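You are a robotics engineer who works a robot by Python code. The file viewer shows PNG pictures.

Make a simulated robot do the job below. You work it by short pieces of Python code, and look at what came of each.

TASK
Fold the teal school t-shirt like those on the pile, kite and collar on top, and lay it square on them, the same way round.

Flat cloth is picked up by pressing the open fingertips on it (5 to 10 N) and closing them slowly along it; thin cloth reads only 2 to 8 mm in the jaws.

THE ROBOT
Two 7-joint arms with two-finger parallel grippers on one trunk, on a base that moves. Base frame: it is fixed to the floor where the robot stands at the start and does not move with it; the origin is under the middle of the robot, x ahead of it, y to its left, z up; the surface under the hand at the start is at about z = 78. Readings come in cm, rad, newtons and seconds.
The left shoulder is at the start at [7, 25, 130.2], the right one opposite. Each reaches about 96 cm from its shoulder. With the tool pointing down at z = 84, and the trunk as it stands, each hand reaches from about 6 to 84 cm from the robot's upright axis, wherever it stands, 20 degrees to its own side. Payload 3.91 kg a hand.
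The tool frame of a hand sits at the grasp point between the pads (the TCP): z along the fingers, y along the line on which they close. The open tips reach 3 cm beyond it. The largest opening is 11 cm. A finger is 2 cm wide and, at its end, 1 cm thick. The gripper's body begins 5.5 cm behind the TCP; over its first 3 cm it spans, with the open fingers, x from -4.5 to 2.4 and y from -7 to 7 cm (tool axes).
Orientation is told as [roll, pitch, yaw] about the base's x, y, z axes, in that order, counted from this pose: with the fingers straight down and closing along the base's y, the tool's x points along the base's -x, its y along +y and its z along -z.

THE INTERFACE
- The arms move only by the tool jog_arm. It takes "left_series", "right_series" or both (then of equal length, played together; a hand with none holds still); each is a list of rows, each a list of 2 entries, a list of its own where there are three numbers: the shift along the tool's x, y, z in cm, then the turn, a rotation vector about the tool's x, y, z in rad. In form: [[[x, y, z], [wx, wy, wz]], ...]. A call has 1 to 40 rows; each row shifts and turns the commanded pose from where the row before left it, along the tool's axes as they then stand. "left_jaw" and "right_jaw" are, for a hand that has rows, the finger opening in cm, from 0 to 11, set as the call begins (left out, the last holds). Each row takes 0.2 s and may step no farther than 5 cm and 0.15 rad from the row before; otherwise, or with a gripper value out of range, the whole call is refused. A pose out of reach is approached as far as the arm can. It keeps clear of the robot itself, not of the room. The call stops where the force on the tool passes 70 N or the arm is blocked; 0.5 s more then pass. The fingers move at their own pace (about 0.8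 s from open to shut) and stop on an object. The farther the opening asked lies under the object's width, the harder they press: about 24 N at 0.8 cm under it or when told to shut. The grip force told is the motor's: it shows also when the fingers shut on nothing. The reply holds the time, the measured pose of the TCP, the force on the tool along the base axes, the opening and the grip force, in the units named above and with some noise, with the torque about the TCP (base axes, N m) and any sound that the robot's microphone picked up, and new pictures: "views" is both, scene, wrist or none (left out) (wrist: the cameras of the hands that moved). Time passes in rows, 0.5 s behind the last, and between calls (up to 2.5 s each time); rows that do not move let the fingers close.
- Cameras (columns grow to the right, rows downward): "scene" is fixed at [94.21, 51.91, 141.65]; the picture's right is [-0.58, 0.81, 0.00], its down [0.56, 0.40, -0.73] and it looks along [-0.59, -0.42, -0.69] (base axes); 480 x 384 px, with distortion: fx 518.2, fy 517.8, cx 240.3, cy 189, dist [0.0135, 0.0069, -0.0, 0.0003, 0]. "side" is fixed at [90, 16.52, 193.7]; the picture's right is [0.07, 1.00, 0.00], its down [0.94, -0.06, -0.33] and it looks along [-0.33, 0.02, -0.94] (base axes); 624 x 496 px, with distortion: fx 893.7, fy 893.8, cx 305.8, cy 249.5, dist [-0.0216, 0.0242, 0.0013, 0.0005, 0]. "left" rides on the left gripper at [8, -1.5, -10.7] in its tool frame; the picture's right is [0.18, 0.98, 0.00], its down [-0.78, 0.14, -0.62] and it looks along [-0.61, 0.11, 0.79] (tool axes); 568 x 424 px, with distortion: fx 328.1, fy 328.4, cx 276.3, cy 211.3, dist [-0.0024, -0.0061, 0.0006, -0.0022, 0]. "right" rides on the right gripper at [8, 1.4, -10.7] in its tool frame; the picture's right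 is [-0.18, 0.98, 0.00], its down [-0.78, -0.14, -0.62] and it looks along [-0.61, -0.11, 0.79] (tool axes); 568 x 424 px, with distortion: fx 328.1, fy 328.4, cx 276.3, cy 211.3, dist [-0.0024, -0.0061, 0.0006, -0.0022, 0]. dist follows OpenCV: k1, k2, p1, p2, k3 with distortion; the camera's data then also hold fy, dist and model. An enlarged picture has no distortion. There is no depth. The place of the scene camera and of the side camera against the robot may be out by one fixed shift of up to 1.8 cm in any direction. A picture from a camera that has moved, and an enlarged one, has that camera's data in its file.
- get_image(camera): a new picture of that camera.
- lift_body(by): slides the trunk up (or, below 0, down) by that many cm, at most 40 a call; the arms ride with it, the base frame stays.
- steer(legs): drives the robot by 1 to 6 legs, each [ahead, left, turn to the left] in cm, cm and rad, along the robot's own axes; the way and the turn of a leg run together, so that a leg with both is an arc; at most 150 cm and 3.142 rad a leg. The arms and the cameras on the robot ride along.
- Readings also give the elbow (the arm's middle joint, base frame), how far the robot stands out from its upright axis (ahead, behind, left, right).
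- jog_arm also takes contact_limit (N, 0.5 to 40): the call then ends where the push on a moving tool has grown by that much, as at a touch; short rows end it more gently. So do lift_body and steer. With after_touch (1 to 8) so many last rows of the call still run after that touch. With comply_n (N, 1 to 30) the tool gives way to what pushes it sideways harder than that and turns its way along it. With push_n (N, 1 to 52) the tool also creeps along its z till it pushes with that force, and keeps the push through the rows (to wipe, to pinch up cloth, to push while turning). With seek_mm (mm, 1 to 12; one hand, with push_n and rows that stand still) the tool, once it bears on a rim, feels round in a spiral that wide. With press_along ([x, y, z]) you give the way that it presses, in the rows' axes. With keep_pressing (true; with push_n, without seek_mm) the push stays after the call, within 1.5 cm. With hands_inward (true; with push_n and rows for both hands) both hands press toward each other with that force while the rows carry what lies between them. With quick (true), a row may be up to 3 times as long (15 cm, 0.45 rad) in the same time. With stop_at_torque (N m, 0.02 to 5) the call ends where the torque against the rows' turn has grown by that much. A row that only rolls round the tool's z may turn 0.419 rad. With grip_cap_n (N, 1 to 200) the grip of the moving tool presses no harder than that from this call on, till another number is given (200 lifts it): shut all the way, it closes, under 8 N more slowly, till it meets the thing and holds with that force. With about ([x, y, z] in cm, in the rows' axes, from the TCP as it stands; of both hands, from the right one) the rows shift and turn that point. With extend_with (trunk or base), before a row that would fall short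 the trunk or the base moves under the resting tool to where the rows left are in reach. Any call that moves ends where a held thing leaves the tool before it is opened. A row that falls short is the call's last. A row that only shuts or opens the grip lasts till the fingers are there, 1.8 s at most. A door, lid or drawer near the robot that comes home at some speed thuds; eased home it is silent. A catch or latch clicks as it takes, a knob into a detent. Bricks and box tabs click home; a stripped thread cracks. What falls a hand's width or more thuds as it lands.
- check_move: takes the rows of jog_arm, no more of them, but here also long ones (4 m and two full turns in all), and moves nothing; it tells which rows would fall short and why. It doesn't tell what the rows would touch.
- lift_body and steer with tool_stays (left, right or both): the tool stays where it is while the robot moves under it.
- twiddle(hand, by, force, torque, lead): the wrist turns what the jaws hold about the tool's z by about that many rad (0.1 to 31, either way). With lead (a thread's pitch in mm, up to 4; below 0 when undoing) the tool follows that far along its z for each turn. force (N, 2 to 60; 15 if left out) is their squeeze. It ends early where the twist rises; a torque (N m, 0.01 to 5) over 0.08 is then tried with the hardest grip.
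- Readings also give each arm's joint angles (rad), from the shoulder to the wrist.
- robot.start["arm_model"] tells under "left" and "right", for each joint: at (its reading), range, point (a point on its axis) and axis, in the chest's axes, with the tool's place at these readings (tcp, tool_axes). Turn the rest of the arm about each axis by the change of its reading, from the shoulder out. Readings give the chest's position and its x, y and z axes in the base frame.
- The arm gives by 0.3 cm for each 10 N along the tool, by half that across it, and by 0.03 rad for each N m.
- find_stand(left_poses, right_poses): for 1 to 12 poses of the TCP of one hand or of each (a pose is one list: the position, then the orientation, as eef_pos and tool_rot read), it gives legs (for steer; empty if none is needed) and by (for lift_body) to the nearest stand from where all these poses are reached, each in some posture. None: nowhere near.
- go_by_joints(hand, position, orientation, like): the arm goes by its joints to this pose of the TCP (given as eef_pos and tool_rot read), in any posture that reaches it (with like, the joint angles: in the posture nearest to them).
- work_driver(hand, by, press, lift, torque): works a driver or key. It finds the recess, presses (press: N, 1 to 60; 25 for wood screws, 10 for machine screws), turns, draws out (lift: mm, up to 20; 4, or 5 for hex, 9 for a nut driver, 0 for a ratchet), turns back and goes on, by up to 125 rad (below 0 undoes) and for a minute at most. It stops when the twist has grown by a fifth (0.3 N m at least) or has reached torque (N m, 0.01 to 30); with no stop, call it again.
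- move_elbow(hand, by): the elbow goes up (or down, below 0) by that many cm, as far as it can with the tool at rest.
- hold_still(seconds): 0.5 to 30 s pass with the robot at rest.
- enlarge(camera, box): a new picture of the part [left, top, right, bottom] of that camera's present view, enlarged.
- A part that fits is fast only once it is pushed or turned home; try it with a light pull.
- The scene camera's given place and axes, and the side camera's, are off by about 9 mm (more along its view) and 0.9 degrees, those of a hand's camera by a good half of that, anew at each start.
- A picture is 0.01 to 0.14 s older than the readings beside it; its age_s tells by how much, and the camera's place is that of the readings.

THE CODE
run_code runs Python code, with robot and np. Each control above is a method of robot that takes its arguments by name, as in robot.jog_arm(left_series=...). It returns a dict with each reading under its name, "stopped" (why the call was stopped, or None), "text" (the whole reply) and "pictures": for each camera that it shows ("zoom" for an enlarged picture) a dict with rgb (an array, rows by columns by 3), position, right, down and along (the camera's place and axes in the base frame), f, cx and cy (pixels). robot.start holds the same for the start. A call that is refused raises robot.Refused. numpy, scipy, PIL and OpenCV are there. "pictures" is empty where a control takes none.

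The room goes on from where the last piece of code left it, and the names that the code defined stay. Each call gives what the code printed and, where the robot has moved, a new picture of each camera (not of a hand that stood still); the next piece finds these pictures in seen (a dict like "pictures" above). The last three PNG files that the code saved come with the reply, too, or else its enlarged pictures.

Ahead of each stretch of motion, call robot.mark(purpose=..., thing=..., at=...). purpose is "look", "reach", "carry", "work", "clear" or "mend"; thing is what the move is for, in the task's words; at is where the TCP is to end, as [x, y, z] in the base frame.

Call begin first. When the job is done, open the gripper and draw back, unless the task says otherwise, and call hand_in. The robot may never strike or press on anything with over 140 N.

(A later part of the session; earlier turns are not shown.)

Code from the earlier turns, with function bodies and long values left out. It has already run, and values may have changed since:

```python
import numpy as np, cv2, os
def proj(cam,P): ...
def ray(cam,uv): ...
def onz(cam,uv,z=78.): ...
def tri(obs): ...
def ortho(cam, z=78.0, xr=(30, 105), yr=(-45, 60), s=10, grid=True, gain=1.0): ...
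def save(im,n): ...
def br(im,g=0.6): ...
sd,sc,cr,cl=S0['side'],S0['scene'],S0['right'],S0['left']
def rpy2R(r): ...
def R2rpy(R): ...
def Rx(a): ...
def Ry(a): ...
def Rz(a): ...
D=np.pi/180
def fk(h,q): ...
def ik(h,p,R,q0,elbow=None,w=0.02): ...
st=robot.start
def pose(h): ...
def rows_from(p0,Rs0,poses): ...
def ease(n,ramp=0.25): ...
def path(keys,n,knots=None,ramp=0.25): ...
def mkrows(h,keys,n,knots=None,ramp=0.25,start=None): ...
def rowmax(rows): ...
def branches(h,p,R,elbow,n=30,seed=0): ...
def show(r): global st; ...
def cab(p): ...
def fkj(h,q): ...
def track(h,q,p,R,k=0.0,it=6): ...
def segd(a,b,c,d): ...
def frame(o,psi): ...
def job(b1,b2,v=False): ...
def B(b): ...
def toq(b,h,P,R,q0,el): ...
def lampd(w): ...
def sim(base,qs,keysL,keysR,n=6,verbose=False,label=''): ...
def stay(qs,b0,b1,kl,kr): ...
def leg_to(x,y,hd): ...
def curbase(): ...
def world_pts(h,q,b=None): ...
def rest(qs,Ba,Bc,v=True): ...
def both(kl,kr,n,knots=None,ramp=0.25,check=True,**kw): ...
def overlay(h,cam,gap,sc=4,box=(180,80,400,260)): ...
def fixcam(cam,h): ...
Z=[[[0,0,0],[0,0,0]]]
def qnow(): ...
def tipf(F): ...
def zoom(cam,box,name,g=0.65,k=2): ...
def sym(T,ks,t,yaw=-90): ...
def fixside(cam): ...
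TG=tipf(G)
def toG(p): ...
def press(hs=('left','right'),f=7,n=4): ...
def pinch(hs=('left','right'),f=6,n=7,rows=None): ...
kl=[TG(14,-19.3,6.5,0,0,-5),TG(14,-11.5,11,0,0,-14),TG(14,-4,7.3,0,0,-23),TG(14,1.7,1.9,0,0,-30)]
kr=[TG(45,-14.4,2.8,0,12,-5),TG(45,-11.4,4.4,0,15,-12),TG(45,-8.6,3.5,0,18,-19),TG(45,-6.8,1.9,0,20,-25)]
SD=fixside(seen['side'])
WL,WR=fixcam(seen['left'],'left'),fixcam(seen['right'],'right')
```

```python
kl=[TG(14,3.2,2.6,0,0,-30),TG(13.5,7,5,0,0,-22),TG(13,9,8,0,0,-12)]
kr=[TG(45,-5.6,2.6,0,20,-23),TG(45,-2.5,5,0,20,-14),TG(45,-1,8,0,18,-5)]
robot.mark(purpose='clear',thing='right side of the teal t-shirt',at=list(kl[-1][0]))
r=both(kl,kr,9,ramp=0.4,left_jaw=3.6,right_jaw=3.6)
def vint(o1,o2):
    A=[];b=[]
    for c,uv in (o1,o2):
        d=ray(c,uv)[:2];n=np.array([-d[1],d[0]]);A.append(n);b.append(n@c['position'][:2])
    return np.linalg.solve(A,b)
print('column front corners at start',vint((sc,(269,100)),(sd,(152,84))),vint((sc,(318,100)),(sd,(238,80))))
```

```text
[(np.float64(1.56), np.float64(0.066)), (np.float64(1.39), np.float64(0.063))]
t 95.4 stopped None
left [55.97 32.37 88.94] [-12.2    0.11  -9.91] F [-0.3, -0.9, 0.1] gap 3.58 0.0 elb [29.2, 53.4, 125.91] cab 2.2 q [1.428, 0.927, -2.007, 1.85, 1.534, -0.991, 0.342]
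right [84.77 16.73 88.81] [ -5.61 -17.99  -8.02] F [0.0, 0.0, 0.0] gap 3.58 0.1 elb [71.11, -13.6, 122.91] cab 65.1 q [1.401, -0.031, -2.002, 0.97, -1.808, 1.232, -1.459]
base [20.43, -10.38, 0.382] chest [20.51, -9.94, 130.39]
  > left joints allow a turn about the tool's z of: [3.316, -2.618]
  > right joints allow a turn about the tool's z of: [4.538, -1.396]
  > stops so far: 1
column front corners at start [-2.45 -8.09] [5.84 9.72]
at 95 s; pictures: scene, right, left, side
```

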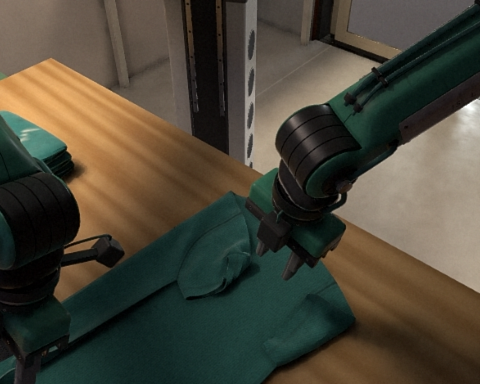

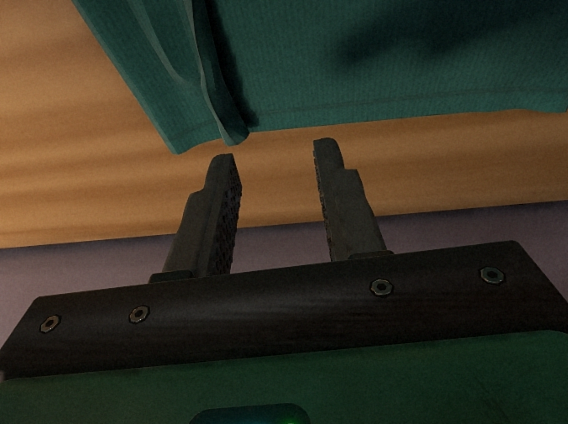

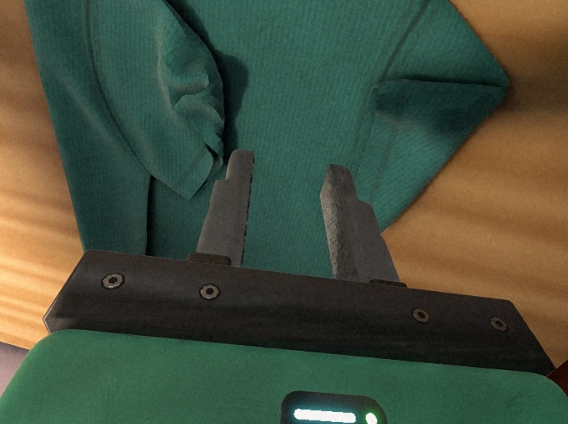

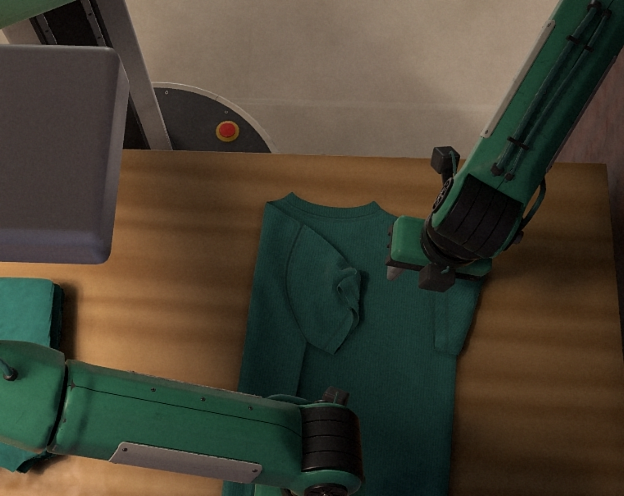

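```python
SD=fixside(seen['side']);WL,WR=fixcam(seen['left'],'left'),fixcam(seen['right'],'right')
zoom('left',[100,0,330,230],'z1.png',0.6);zoom('right',[70,0,330,190],'z2.png',0.5)
def orthoG(cam,z=78.6,sr=(-4,54),tr=(-22,26),k=16,gain=1.4,F=None):
    F=F or ((41.5,25.1),-10*D)
    ss=np.arange(sr[0],sr[1],1/k);ts=np.arange(tr[0],tr[1],1/k);S,T=np.meshgrid(ss,ts,indexing='ij')
    P=np.stack([S,T,np.full_like(S,z)],-1)@Rz(F[1]).T+[F[0][0],F[0][1],0]
    uv=np.clip(proj(cam,P),-1e4,1e4).astype(np.float32)
    im=np.clip(cv2.remap(cam['rgb'],uv[...,0],uv[...,1],cv2.INTER_CUBIC)*float(gain),0,255).astype(np.uint8);ov=im.copy()
    for s in range(int(np.ceil(sr[0]/5))*5,int(sr[1]),5):
        y=int(round((s-sr[0])*k));cv2.line(ov,(0,y),(im.shape[1],y),(255,255,255),1)
    for t in range(int(np.ceil(tr[0]/5))*5,int(tr[1]),5):
        x=int(round((t-tr[0])*k));cv2.line(ov,(x,0),(x,im.shape[0]),(255,255,255),1)
    im=cv2.addWeighted(ov,0.22,im,0.78,0)
    for s in range(int(np.ceil(sr[0]/5))*5,int(sr[1]),5): cv2.putText(im,str(s),(2,int((s-sr[0])*k)+4),0,0.4,(255,255,0),1)
    for t in range(int(np.ceil(tr[0]/5))*5,int(tr[1]),5): cv2.putText(im,str(t),(int((t-tr[0])*k)-8,12),0,0.4,(255,255,0),1)
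    return im
a=orthoG(WL);b=orthoG(WR,gain=2);a[(36+4)*16:]=b[(36+4)*16:]
save(np.hstack([a,orthoG(SD)]),'z3.png')
```

```text
at 95 s; pictures: z1.png, z2.png, z3.png
```

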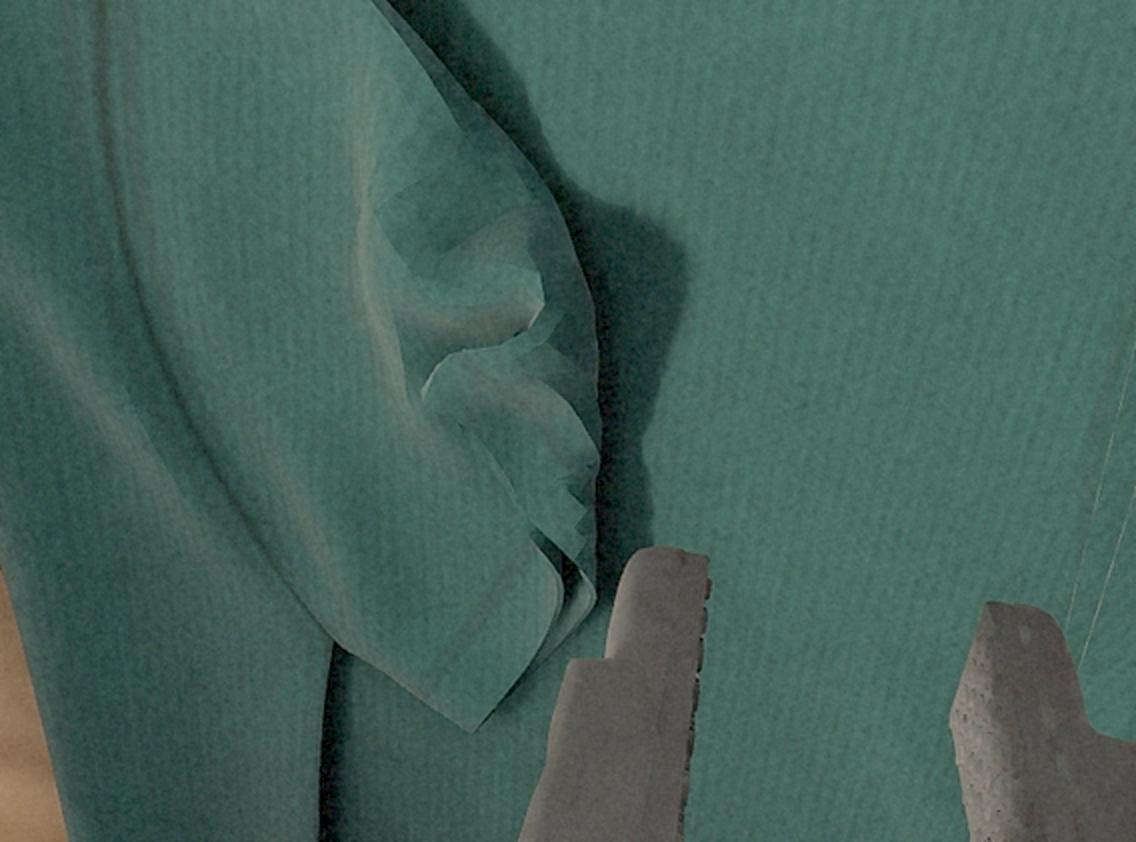

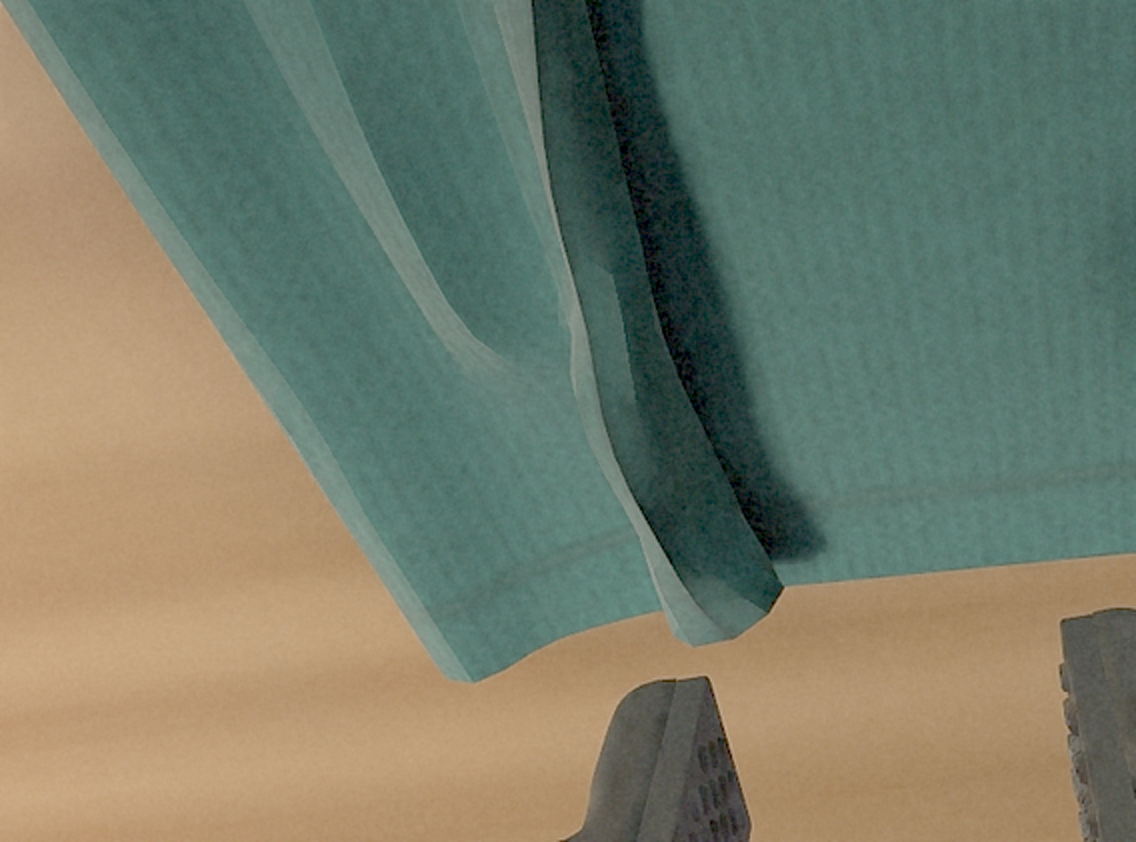

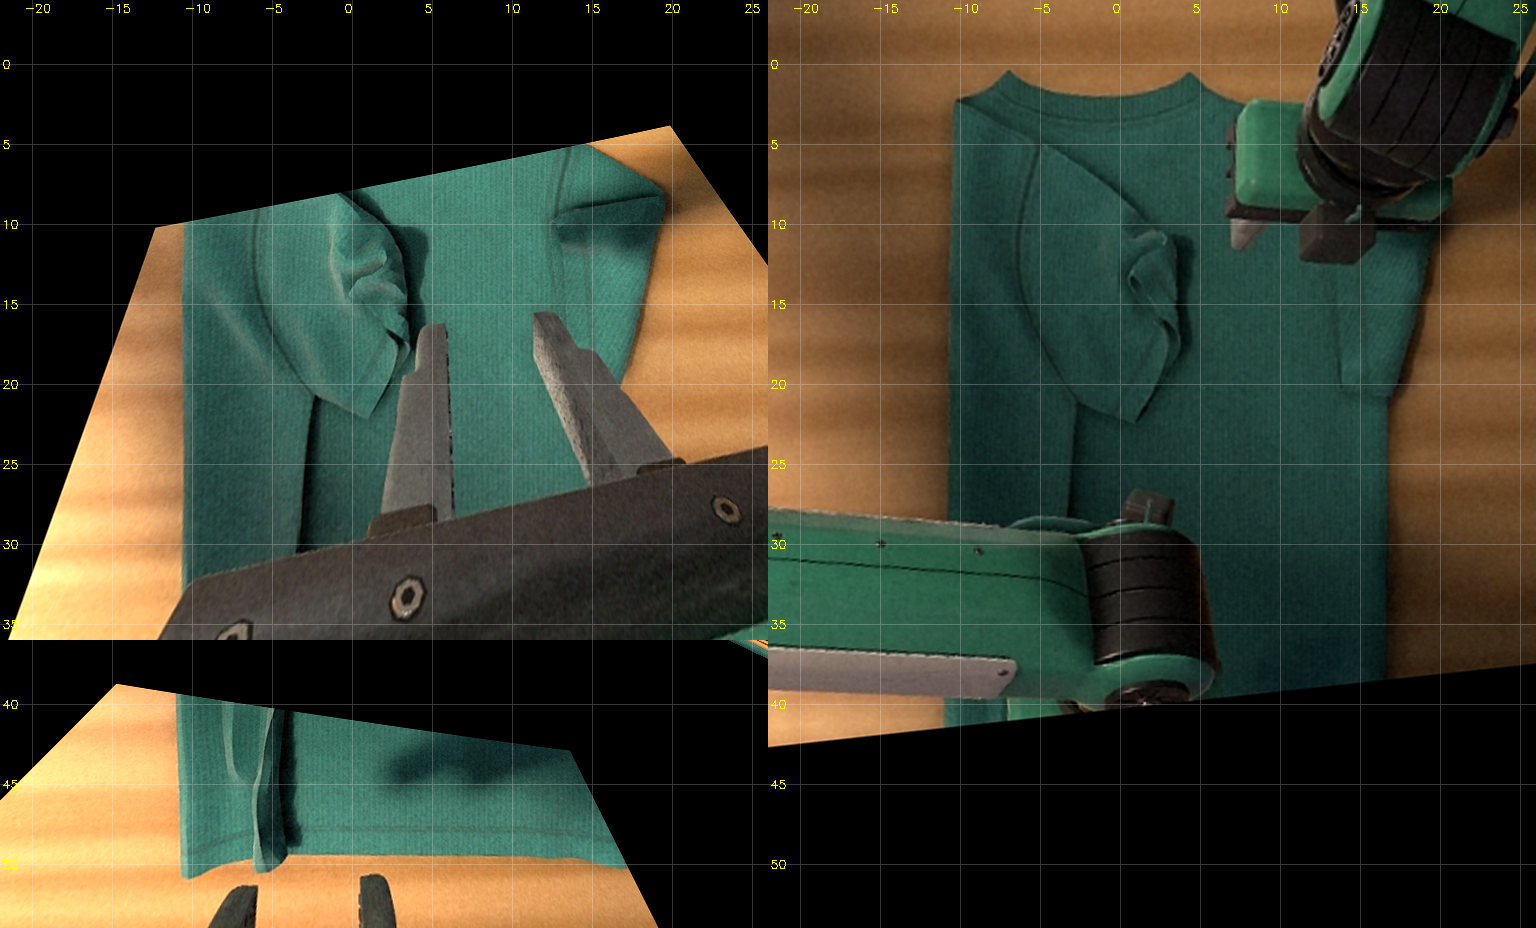

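```python
kl=[TG(13,1.5,6.5,0,0,0),TG(13,-3.35,3.2,0,0,5),TG(13,-3.45,0.6,0,0,5)]
kr=[TG(46,-5,6,0,13,0),TG(46,-8.3,3,0,8,5),TG(46,-8.4,0.6,0,8,5)]
robot.mark(purpose='work',thing='smooth the folded right side of the teal t-shirt',at=list(kl[-1][0]))
r=both(kl,kr,10,ramp=0.25,left_jaw=1.3,right_jaw=1.3)
r=press(f=4,n=5)
assert min(st['left_contact_force'][2],st['right_contact_force'][2])>2
def spread(d): return [[[0,d*u,0],[0,0,0]] for u in (0.5,0.32,0.18,0)]
r=robot.jog_arm(left_series=spread(4.1),right_series=spread(3.1),push_n=4,left_jaw=9.5,right_jaw=7.5);show(r)
```

```text
[(np.float64(2.33), np.float64(0.053)), (np.float64(1.65), np.float64(0.038))]
t 97.9 stopped None
left [53.66 19.2  81.64] [ 4.93  0.06 -9.91] F [0.2, -0.7, -0.3] gap 1.27 0.0 elb [40.29, 46.49, 119.8] cab 8.0 q [1.292, 0.574, -2.112, 1.955, 0.981, -1.134, 1.063]
right [84.88  8.54 81.6 ] [  5.1   -7.85 -10.89] F [-0.2, -0.2, 0.3] gap 1.35 0.1 elb [73.6, -23.99, 119.1] cab 75.2 q [1.3, 0.234, -1.963, 1.161, -1.819, 0.969, -1.487]
base [20.43, -10.38, 0.382] chest [20.55, -10.11, 130.31]
  > left joints allow a turn about the tool's z of: [4.189, -3.316]
  > right joints allow a turn about the tool's z of: [5.061, -1.396]
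  > stops so far: 1
t 99.1 stopped None
left [53.66 19.23 81.35] [ 4.81  0.11 -9.91] F [0.2, 0.2, 4.7] gap 1.27 0.1 elb [40.29, 46.5, 119.6] cab 8.0 q [1.286, 0.574, -2.112, 1.948, 0.977, -1.129, 1.059]
right [84.9   8.64 81.39] [  4.98  -7.85 -10.89] F [-0.3, 0.1, 2.6] gap 1.25 0.0 elb [73.5, -23.69, 118.89] cab 75.0 q [1.295, 0.229, -1.962, 1.148, -1.815, 0.967, -1.496]
base [20.43, -10.38, 0.382] chest [20.5, -10.13, 130.32]
  > left_mean force: [0.22, -0.33, 2.24]
  > right_mean force: [-0.06, -0.33, 2.13]
  > left joints allow a turn about the tool's z of: [4.189, -3.316]
  > right joints allow a turn about the tool's z of: [4.712, -1.396]
  > stops so far: 1
t 100.1 stopped None
left [54.35 23.08 81.68] [ 4.47  0.11 -9.91] F [-0.4, -1.6, 2.8] gap 9.55 0.5 elb [38.2, 48.3, 120.9] cab 6.4 q [1.312, 0.649, -2.114, 1.927, 1.012, -1.089, 0.955]
right [85.55 11.52 81.65] [  4.81  -7.85 -10.89] F [-0.3, -1.1, 2.7] gap 7.55 0.1 elb [72.71, -20.79, 118.42] cab 72.1 q [1.285, 0.152, -1.943, 1.037, -1.782, 0.986, -1.543]
base [20.43, -10.39, 0.381] chest [20.49, -10.12, 130.31]
  > left joints allow a turn about the tool's z of: [4.189, -2.269]
  > right joints allow a turn about the tool's z of: [4.712, -1.396]
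  > stops so far: 1
at 100 s; pictures: scene, right, left, side
```

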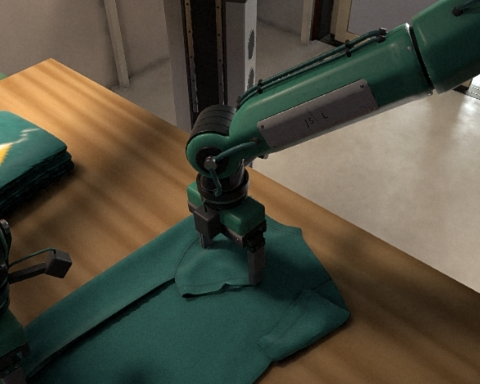

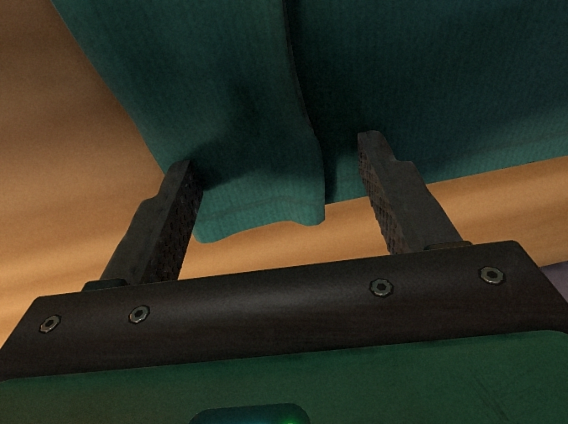

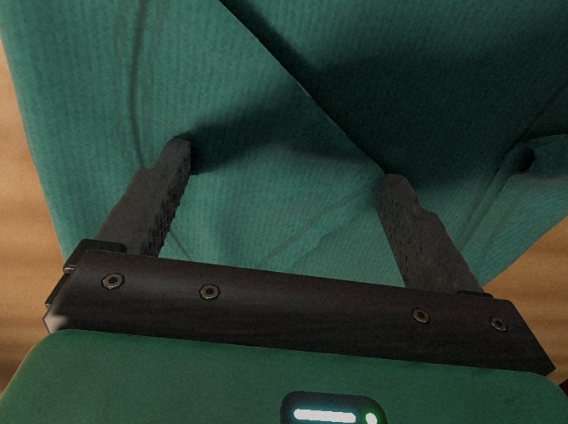

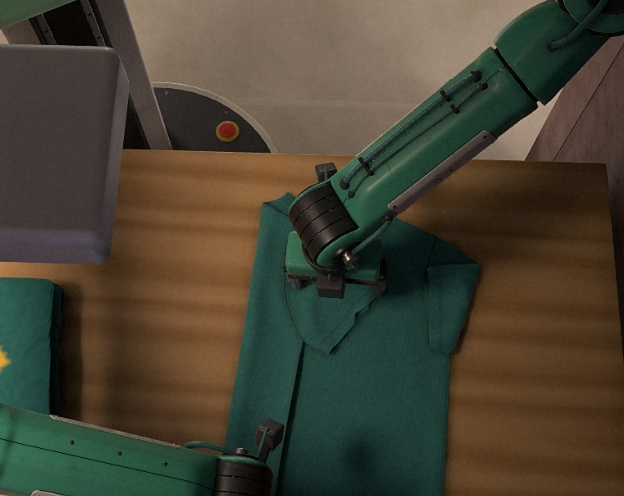

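```python
SD=fixside(seen['side'])
zoom('scene',[150,0,290,180],'z1.png',0.6);zoom('side',[90,20,300,180],'z2.png',0.6)
save(orthoG(SD),'z3.png')
for Bc in ((23,-7.5,40,130),(22,-7,42,130)):
    qs=sim(B(curbase()),qnow(),[TG(13,2,6,0,0,0)],[TG(45,-3,6,0,10,0)],n=4)
    kl=[TG(12,15.5,4,0,0),TG(12,15.5,0,0,0),TG(12,8,7.5,0,0,12),TG(12,0,1.9,0,0,25)]
    kr=[TG(45,14,4,0,15),TG(45,14,0,0,15),TG(45,8,5,0,17,12),TG(45,3,1.9,0,20,25)]
    sim(B(Bc),qs,kl,kr,verbose=True)
```

```text
{'errL': 0.0, 'errR': 0.0, 'cab': 4.4, 'arm': 28.6, 'lamp': 37.5, 'low': 32.2}
    L [ 1.4   0.51 -2.04  1.63  1.37 -1.04  0.34] [ 27.45  52.03 123.19]  R [ 1.33  0.13 -1.96  0.84 -1.76  1.13 -1.41] [ 75.92  -0.4  119.8 ] lamp 38
    L [ 1.33  0.48 -2.05  1.55  1.34 -0.99  0.32] [ 28.18  51.17 120.79]  R [ 1.25  0.08 -1.96  0.71 -1.76  1.08 -1.46] [ 74.05   0.69 117.  ] lamp 39
    L [ 1.46  0.39 -2.09  1.87  1.11 -1.22  0.78] [ 31.9   50.13 125.04]  R [ 1.4   0.4  -2.04  1.33 -2.03  0.95 -1.02] [ 81.39  -9.6  122.92] lamp 35
    L [ 1.32  0.13 -2.18  1.84  0.89 -1.44  1.12] [ 39.24  42.97 119.07]  R [ 1.31  0.57 -2.05  1.55 -2.51  0.83 -0.63] [ 82.58 -16.65 120.32] lamp 36
    {'errL': 0.0, 'errR': 0.0, 'cab': 2.0, 'arm': 25.6, 'lamp': 35.3, 'low': 30.0}
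    {'errL': 0.0, 'errR': 0.0, 'cab': 4.4, 'arm': 28.6, 'lamp': 37.5, 'low': 32.2}
    L [ 1.39  0.44 -2.02  1.57  1.39 -1.05  0.31] [ 26.89  51.49 122.72]  R [ 1.34  0.2  -1.96  0.88 -1.76  1.12 -1.4 ] [ 76.31  -0.27 120.21] lamp 38
    L [ 1.33  0.41 -2.04  1.5   1.36 -1.    0.3 ] [ 27.56  50.58 120.31]  R [ 1.27  0.15 -1.97  0.77 -1.77  1.07 -1.44] [ 74.61   0.8  117.44] lamp 39
    L [ 1.46  0.32 -2.08  1.82  1.14 -1.22  0.75] [ 31.21  49.55 124.94]  R [ 1.4   0.47 -2.04  1.36 -2.04  0.94 -1.02] [ 81.32  -9.45 123.17] lamp 35
    L [ 1.32  0.06 -2.18  1.79  0.91 -1.42  1.09] [ 38.23  42.36 119.31]  R [ 1.31  0.63 -2.05  1.57 -2.53  0.82 -0.63] [ 82.3  -16.56 120.51] lamp 35
    {'errL': 0.0, 'errR': 0.0, 'cab': 2.0, 'arm': 25.6, 'lamp': 35.1, 'low': 30.4}
at 100 s; pictures: z1.png, z2.png, z3.png
```

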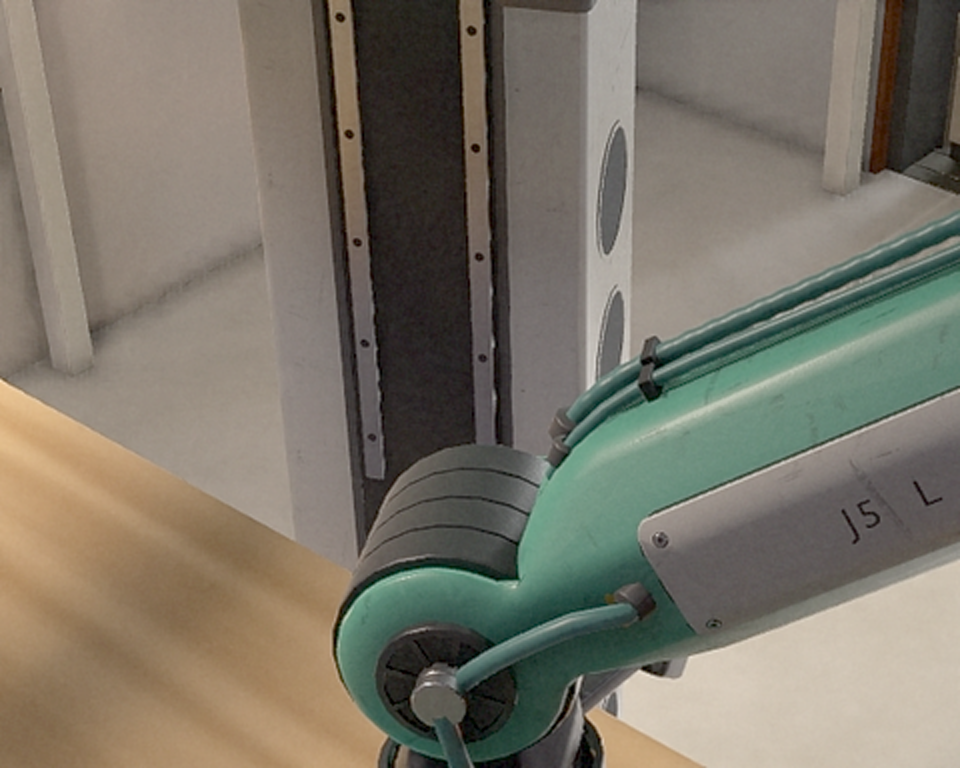

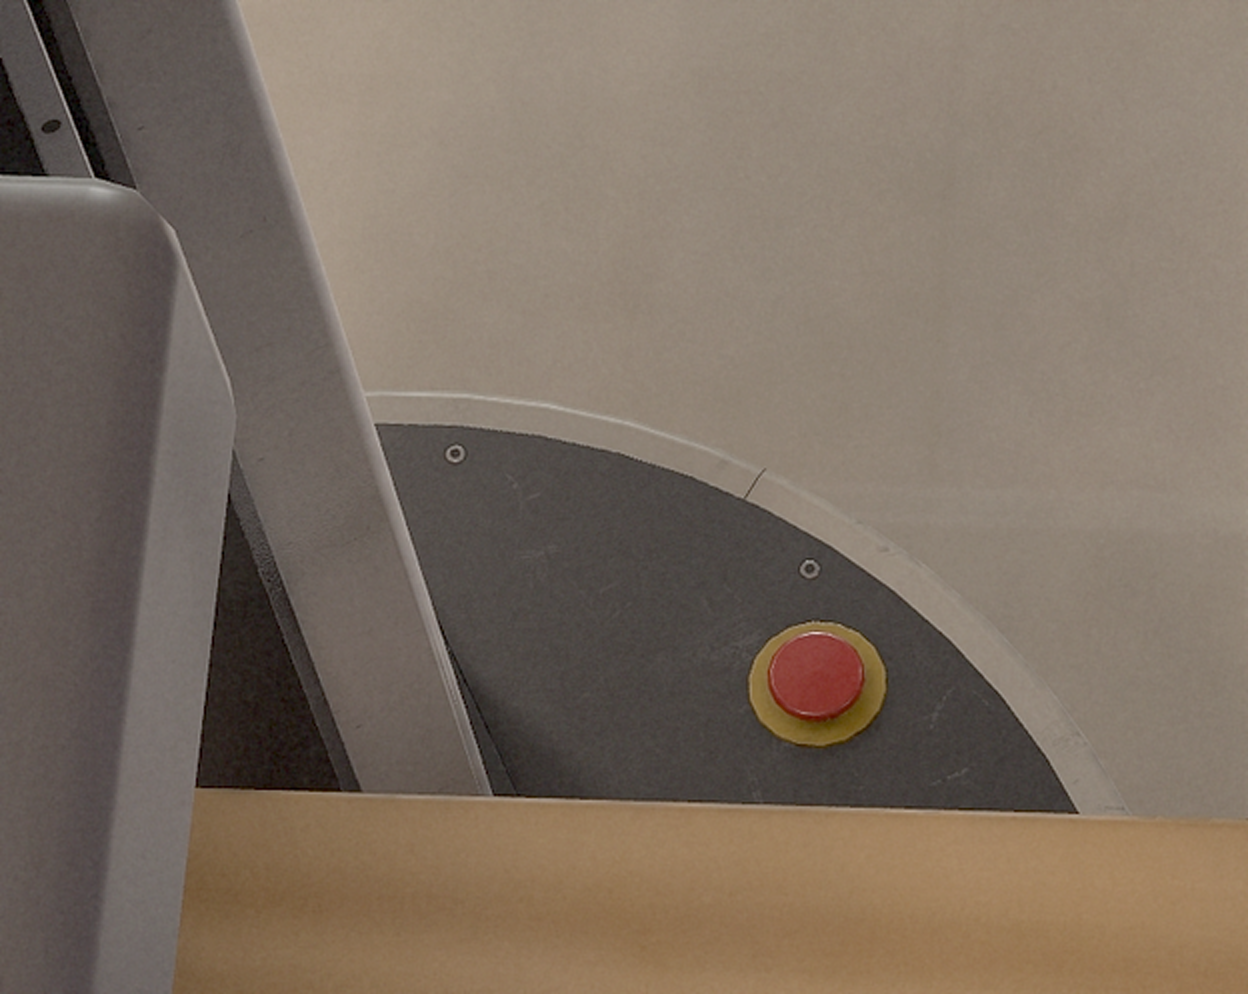

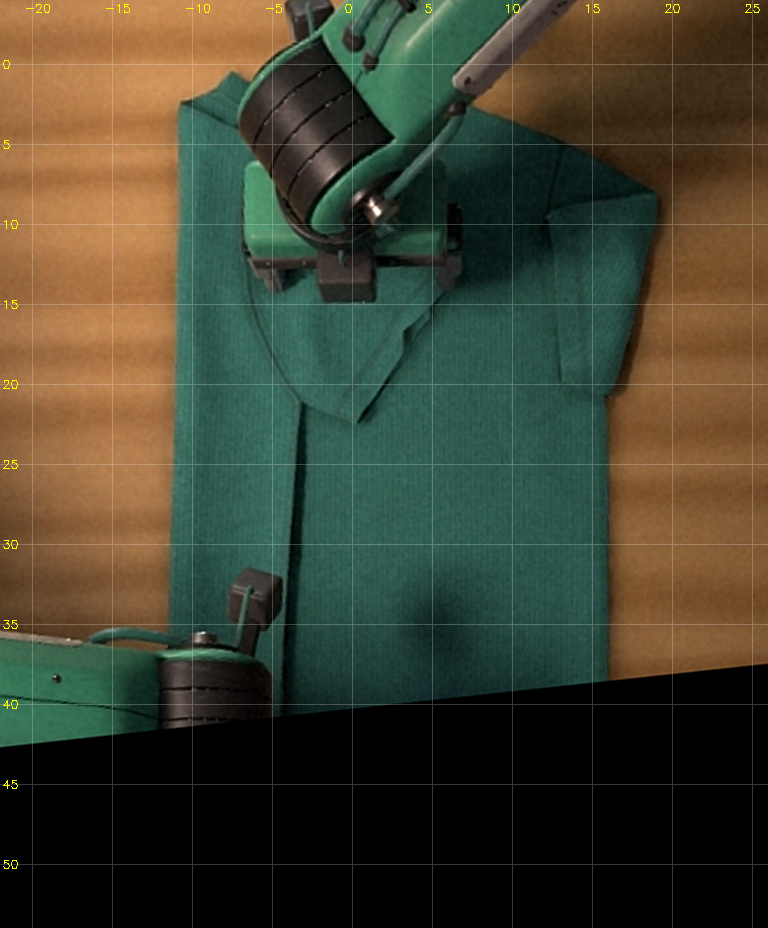

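```python
fl=vint((sc,(244.6,47)),(sd,(172,151)));b=curbase();print('column front-left, robot axes',Rz(b[2]*D).T@np.r_[fl-[b[0],b[1]],0])
Bc=(22,-7.3,42,130)
def ride(P,R,b0,b1):
    A=Rz((b1[2]-b0[2])*D);return (A@(P-[b0[0],b0[1],0])+[b1[0],b1[1],0],A@R)
kl=[TG(13,1.5,6.5,0,0,0)];kr=[TG(47,-7,6.5,0,12,0)]
print('after the turn',toG(ride(*kl[0],b,Bc)[0]),toG(ride(*kr[0],b,Bc)[0]))
robot.mark(purpose='reach',thing='left sleeve and left side of the teal t-shirt',at=list(TG(12,16,4,0,0)[0]))
r=both(kl,kr,5,check=False)
r=robot.steer(legs=[leg_to(*Bc[:3])]);show(r)
r=both([TG(12,16.1,4,0,0)],[TG(45,14.1,4,0,12)],10,left_jaw=4.2,right_jaw=3.6)
```

```text
column front-left, robot axes [-2.71  8.02  0.  ]
after the turn [-1.43 11.6  87.5 ] [32.83 15.13 87.43]
[(np.float64(1.43), np.float64(0.019)), (np.float64(1.43), np.float64(0.026))]
t 101.7 stopped None
left [54.6  24.4  87.41] [ 0.57 -0.11 -9.91] F [0.2, -0.6, -0.4] gap 9.53 0.1 elb [35.7, 50.61, 124.58] cab 4.4 q [1.412, 0.744, -2.077, 2.011, 1.152, -1.093, 0.853]
right [85.89 10.27 87.31] [  0.29 -11.97 -10.08] F [0.0, -0.2, 0.0] gap 7.53 0.1 elb [73.99, -21.69, 122.68] cab 72.9 q [1.393, 0.185, -1.967, 1.171, -1.808, 1.114, -1.459]
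base [20.43, -10.38, 0.382] chest [20.54, -10.08, 130.4]
  > left joints allow a turn about the tool's z of: [4.014, -2.269]
  > right joints allow a turn about the tool's z of: [4.887, -1.396]
  > stops so far: 1
t 103.6 stopped None
left [42.18 37.21 87.42] [ 0.57  0.   10.08] F [0.1, -0.5, -0.1] gap 9.53 0.1 elb [15.5, 55.3, 124.58] cab 1.7 q [1.412, 0.744, -2.075, 2.012, 1.152, -1.094, 0.853]
right [76.4  34.62 87.25] [  0.29 -11.97   9.91] F [-0.4, 0.1, 0.2] gap 7.53 0.0 elb [76.2, 0.53, 122.71] cab 50.5 q [1.393, 0.185, -1.967, 1.171, -1.808, 1.114, -1.459]
base [21.58, -7.5, 0.731] chest [21.99, -6.8, 130.37]
  > stops so far: 1
[(np.float64(1.73), np.float64(0.043)), (np.float64(1.45), np.float64(0.042))]
t 106.7 stopped None
left [56.1  38.88 85.02] [  0.23   0.   -10.03] F [0.3, -0.6, -0.4] gap 4.22 0.1 elb [26.5, 51.81, 122.8] cab 4.1 q [1.384, 0.452, -2.011, 1.58, 1.363, -1.058, 0.319]
right [87.66 31.22 84.9 ] [ -0.11 -11.8   -9.8 ] F [-0.2, -0.3, 0.0] gap 3.62 0.0 elb [76.4, -0.9, 120.31] cab 51.9 q [1.328, 0.215, -1.929, 0.878, -1.728, 1.119, -1.449]
base [21.58, -7.5, 0.729] chest [22.09, -6.89, 130.42]
  > left joints allow a turn about the tool's z of: [3.316, -2.793]
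  > right joints allow a turn about the tool's z of: [4.538, -1.396]
  > stops so far: 1
at 107 s; pictures: scene, right, left, side
```

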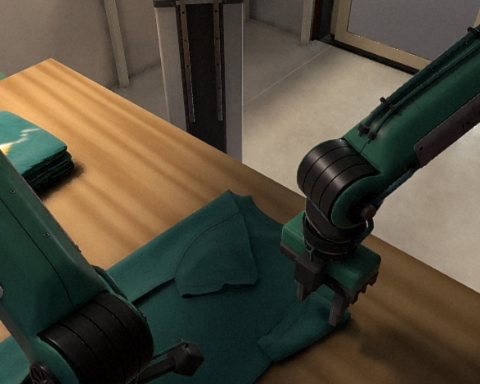

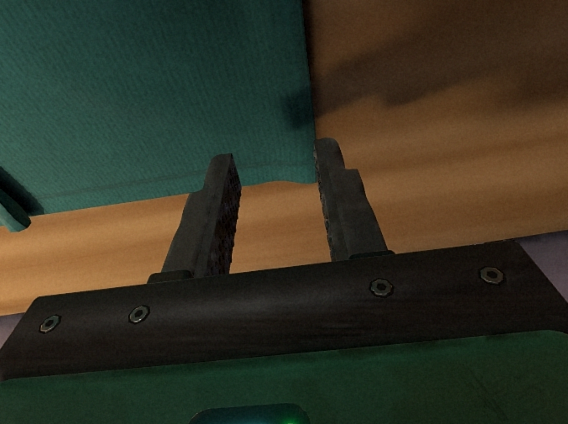

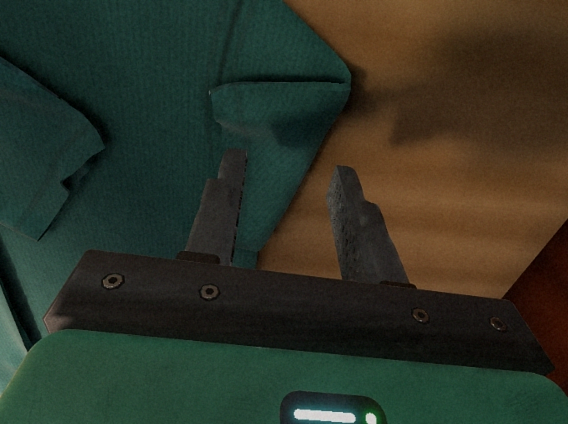

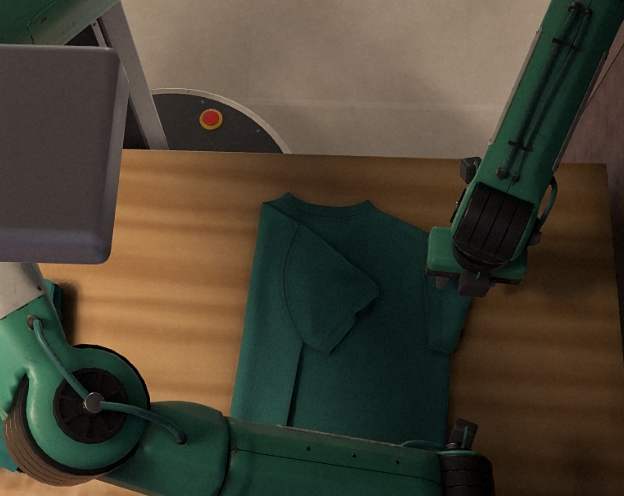

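```python
SD=fixside(seen['side']);WL,WR=fixcam(seen['left'],'left'),fixcam(seen['right'],'right')
for n,c,p,z in (('foldtop',WL,(351,85),78.8),('fold',WL,(320,150),78.8),('pit',WL,(260,252),78.5),('sleeve end',WL,(210,92),78.8),('edge',WR,(303,2),78.3),('edge',WR,(312,110),78.3),('corner',WR,(317,182),78.3),('hem',WR,(50,212),78.3),
    ('neckR',SD,(288,192),78.3),('neckL',SD,(368,200),78.3),('rfold',SD,(262,205),78.7),('rfold',SD,(246,310),78.8),('rfold',SD,(231,412),78.8),('ledge',SD,(450,360),78.3),('ledge',SD,(447,425),78.3)):
    print(n,toG(onz(c,p,z)))
```

```text
foldtop [ 8.18 18.71 78.8 ]
fold [11.94 18.11 78.8 ]
pit [20.84 16.   78.5 ]
sleeve end [ 9.78 11.82 78.8 ]
edge [39.49 16.28 78.3 ]
edge [44.73 16.18 78.3 ]
corner [50.26 16.01 78.3 ]
hem [49.31 -2.86 78.3 ]
neckR [ 0.37 -7.49 78.3 ]
neckL [ 0.37  3.58 78.3 ]
rfold [  2.84 -10.77  78.7 ]
rfold [ 17.85 -11.    78.8 ]
rfold [ 31.26 -11.15  78.8 ]
ledge [21.5  15.99 78.3 ]
ledge [29.86 16.07 78.3 ]
at 107 s; pictures: none, as the robot has not moved
```

```python
robot.mark(purpose='reach',thing='left sleeve and left side of the teal t-shirt',at=list(TG(12,15.9,0,0,0)[0]))
r=both([TG(12,15.9,0.55,0,0)],[TG(45,14.25,0.55,0,12)],4,check=False)
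r=press()
assert min(st['left_contact_force'][2],st['right_contact_force'][2])>3.5
robot.mark(purpose='work',thing='pinch up the left side of the teal t-shirt',at=list(pose('left')[0]))
r=pinch()
```

```text
[(np.float64(1.02), np.float64(0.001)), (np.float64(1.0), np.float64(0.001))]
t 108.0 stopped None
left [56.03 38.58 81.56] [  0.11   0.11 -10.03] F [0.3, -1.1, -0.1] gap 4.22 0.0 elb [27.21, 51.0, 120.91] cab 4.8 q [1.337, 0.424, -2.035, 1.522, 1.344, -1.014, 0.312]
right [87.69 31.44 81.55] [  0.23 -11.97 -10.43] F [0.0, -0.1, 0.1] gap 3.62 0.1 elb [75.0, 0.19, 117.99] cab 50.9 q [1.272, 0.169, -1.93, 0.777, -1.733, 1.075, -1.475]
base [21.58, -7.5, 0.729] chest [22.12, -6.89, 130.32]
  > left joints allow a turn about the tool's z of: [3.316, -2.793]
  > right joints allow a turn about the tool's z of: [4.538, -1.396]
  > stops so far: 1
t 109.0 stopped None
left [56.05 38.65 81.17] [-0.17  0.   -9.97] F [0.3, -0.5, 5.2] gap 4.22 0.0 elb [27.3, 50.9, 120.49] cab 4.9 q [1.326, 0.421, -2.03, 1.504, 1.347, -1.007, 0.298]
right [87.8  31.47 81.12] [  0.11 -11.97 -10.43] F [-1.8, -0.7, 8.4] gap 3.62 0.4 elb [74.5, 0.49, 117.51] cab 50.7 q [1.258, 0.155, -1.927, 0.738, -1.728, 1.072, -1.496]
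base [21.58, -7.5, 0.729] chest [21.93, -6.99, 130.34]
  > left_mean force: [-0.03, -0.61, 3.31]
  > right_mean force: [-0.61, -0.22, 3.15]
  > left joints allow a turn about the tool's z of: [3.316, -2.793]
  > right joints allow a turn about the tool's z of: [4.538, -1.396]
  > stops so far: 1
t 113.5 stopped None
left [56.12 38.59 81.23] [  0.    -0.11 -10.08] F [0.4, 0.2, 6.6] gap 0.55 7.3 elb [27.2, 50.91, 120.4] cab 4.9 q [1.325, 0.421, -2.026, 1.508, 1.34, -1.011, 0.302]
right [87.84 31.43 81.14] [  0.23 -12.49 -10.08] F [0.6, -0.4, 4.2] gap 0.45 8.2 elb [74.62, 0.42, 117.59] cab 50.7 q [1.262, 0.159, -1.934, 0.752, -1.738, 1.068, -1.487]
base [21.58, -7.5, 0.729] chest [22.0, -6.97, 130.32]
  > left_mean force: [0.42, -0.45, 6.27]
  > right_mean force: [0.29, -0.93, 6.45]
  > left joints allow a turn about the tool's z of: [3.316, -2.793]
  > right joints allow a turn about the tool's z of: [4.538, -1.396]
  > stops so far: 1
at 114 s; pictures: scene, right, left, side
```

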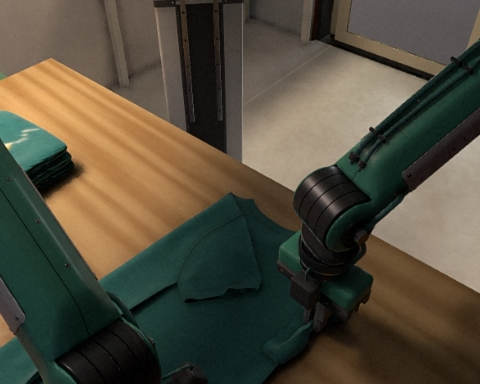

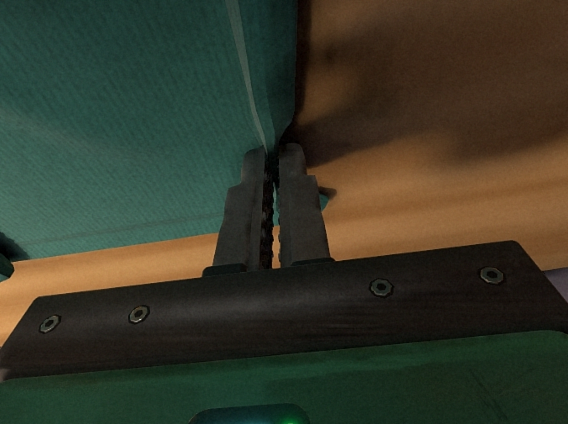

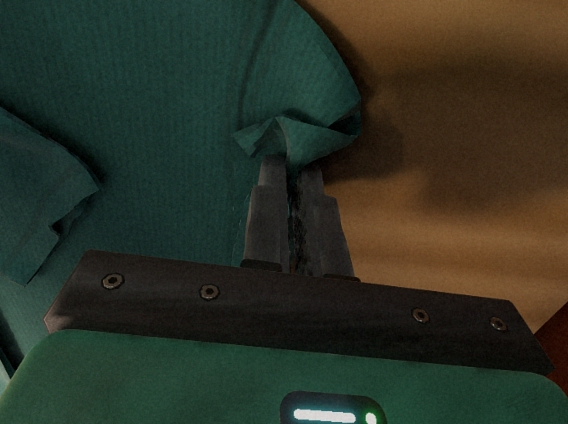

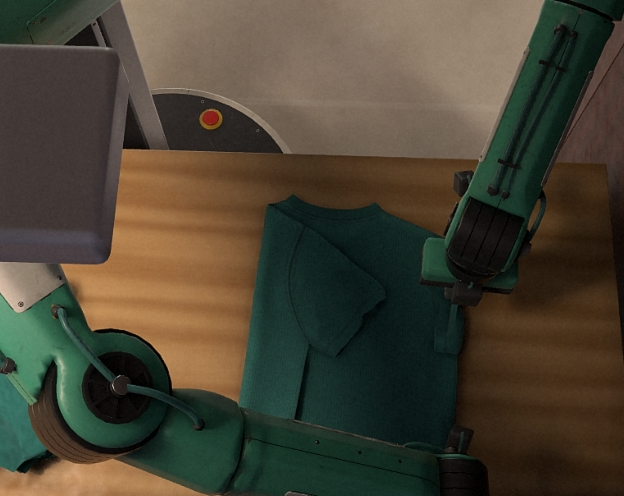

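```python
SD=fixside(seen['side'])
M={n:toG(onz(SD,p,z)) for n,p,z in (('neckR',(293,194),78.3),('neckL',(377,203),78.3),('rf0',(268,207),78.7),('rf1',(253,310),78.8),('rf2',(240,402),78.8),('ledge',(457,362),78.3),('ledge2',(456,420),78.3))}
for k,v in M.items(): print(k,v)
zoom('left',[190,40,400,200],'z1.png',0.5)
```

```text
neckR [ 0.6  -6.77 78.3 ]
neckL [ 0.68  4.84 78.3 ]
rf0 [ 3.05 -9.92 78.7 ]
rf1 [ 17.75 -10.09  78.8 ]
rf2 [ 29.89 -10.19  78.8 ]
ledge [21.66 16.91 78.3 ]
ledge2 [29.11 17.17 78.3 ]
at 114 s; pictures: z1.png
```

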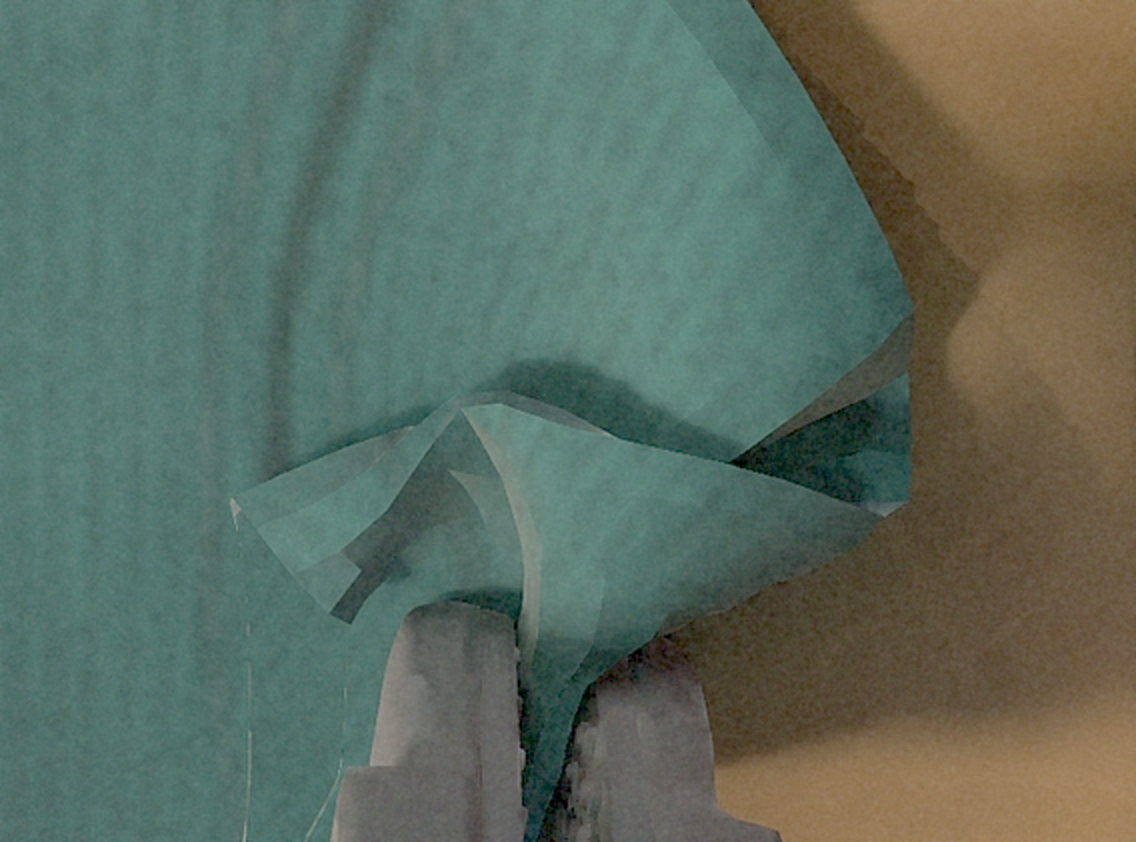

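```python
kl=[TG(12.1,13.6,3.6,0,0,5),TG(12.1,9.8,5.7,0,0,14),TG(12.1,6.2,4.4,0,0,23),TG(12.1,3.8,2.2,0,0,30)]
kr=[TG(45.1,12.6,2.8,0,12,5),TG(45.1,9.7,4.4,0,12,14),TG(45.1,7,3.5,0,12,23),TG(45.1,5.2,1.9,0,12,30)]
sim(B(curbase()),qnow(),kl,kr)
robot.mark(purpose='work',thing='fold the left side of the teal t-shirt onto its back',at=list(kl[-1][0]))
r=both(kl,kr,15,knots=[0,.25,.5,.75,1],ramp=0.2,left_jaw=0,right_jaw=0,grip_cap_n=20)
SD=fixside(seen['side']);WL,WR=fixcam(seen['left'],'left'),fixcam(seen['right'],'right')
a=orthoG(WL,z=78.8);b=orthoG(WR,z=78.8,gain=2);a[(33+4)*16:]=b[(33+4)*16:]
save(np.hstack([a,orthoG(SD,z=78.8)]),'z3.png')
```

```text
{'errL': 0.0, 'errR': 0.0, 'cab': 4.8, 'arm': 28.4, 'lamp': 36.5, 'low': 31.1}
[(np.float64(1.58), np.float64(0.049)), (np.float64(1.23), np.float64(0.049))]
t 117.7 stopped None
left [53.8  25.26 82.48] [ 29.79   0.11 -10.03] F [0.4, 0.4, -0.3] gap 0.4 23.0 elb [37.29, 43.43, 119.21] cab 11.4 q [1.318, 0.101, -2.189, 1.768, 0.848, -1.47, 1.065]
right [85.92 20.99 82.17] [ 30.48  -9.97 -16.33] F [-0.1, -0.1, 0.1] gap 0.38 23.7 elb [81.8, -18.5, 119.1] cab 69.0 q [1.237, 0.67, -1.934, 1.503, -2.445, 0.639, -0.787]
base [21.58, -7.5, 0.729] chest [22.12, -7.04, 130.34]
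  > left joints allow a turn about the tool's z of: [4.189, -3.316]
  > right joints allow a turn about the tool's z of: [4.887, -2.793]
  > stops so far: 1
at 118 s; pictures: scene, right, left, side, z3.png
```

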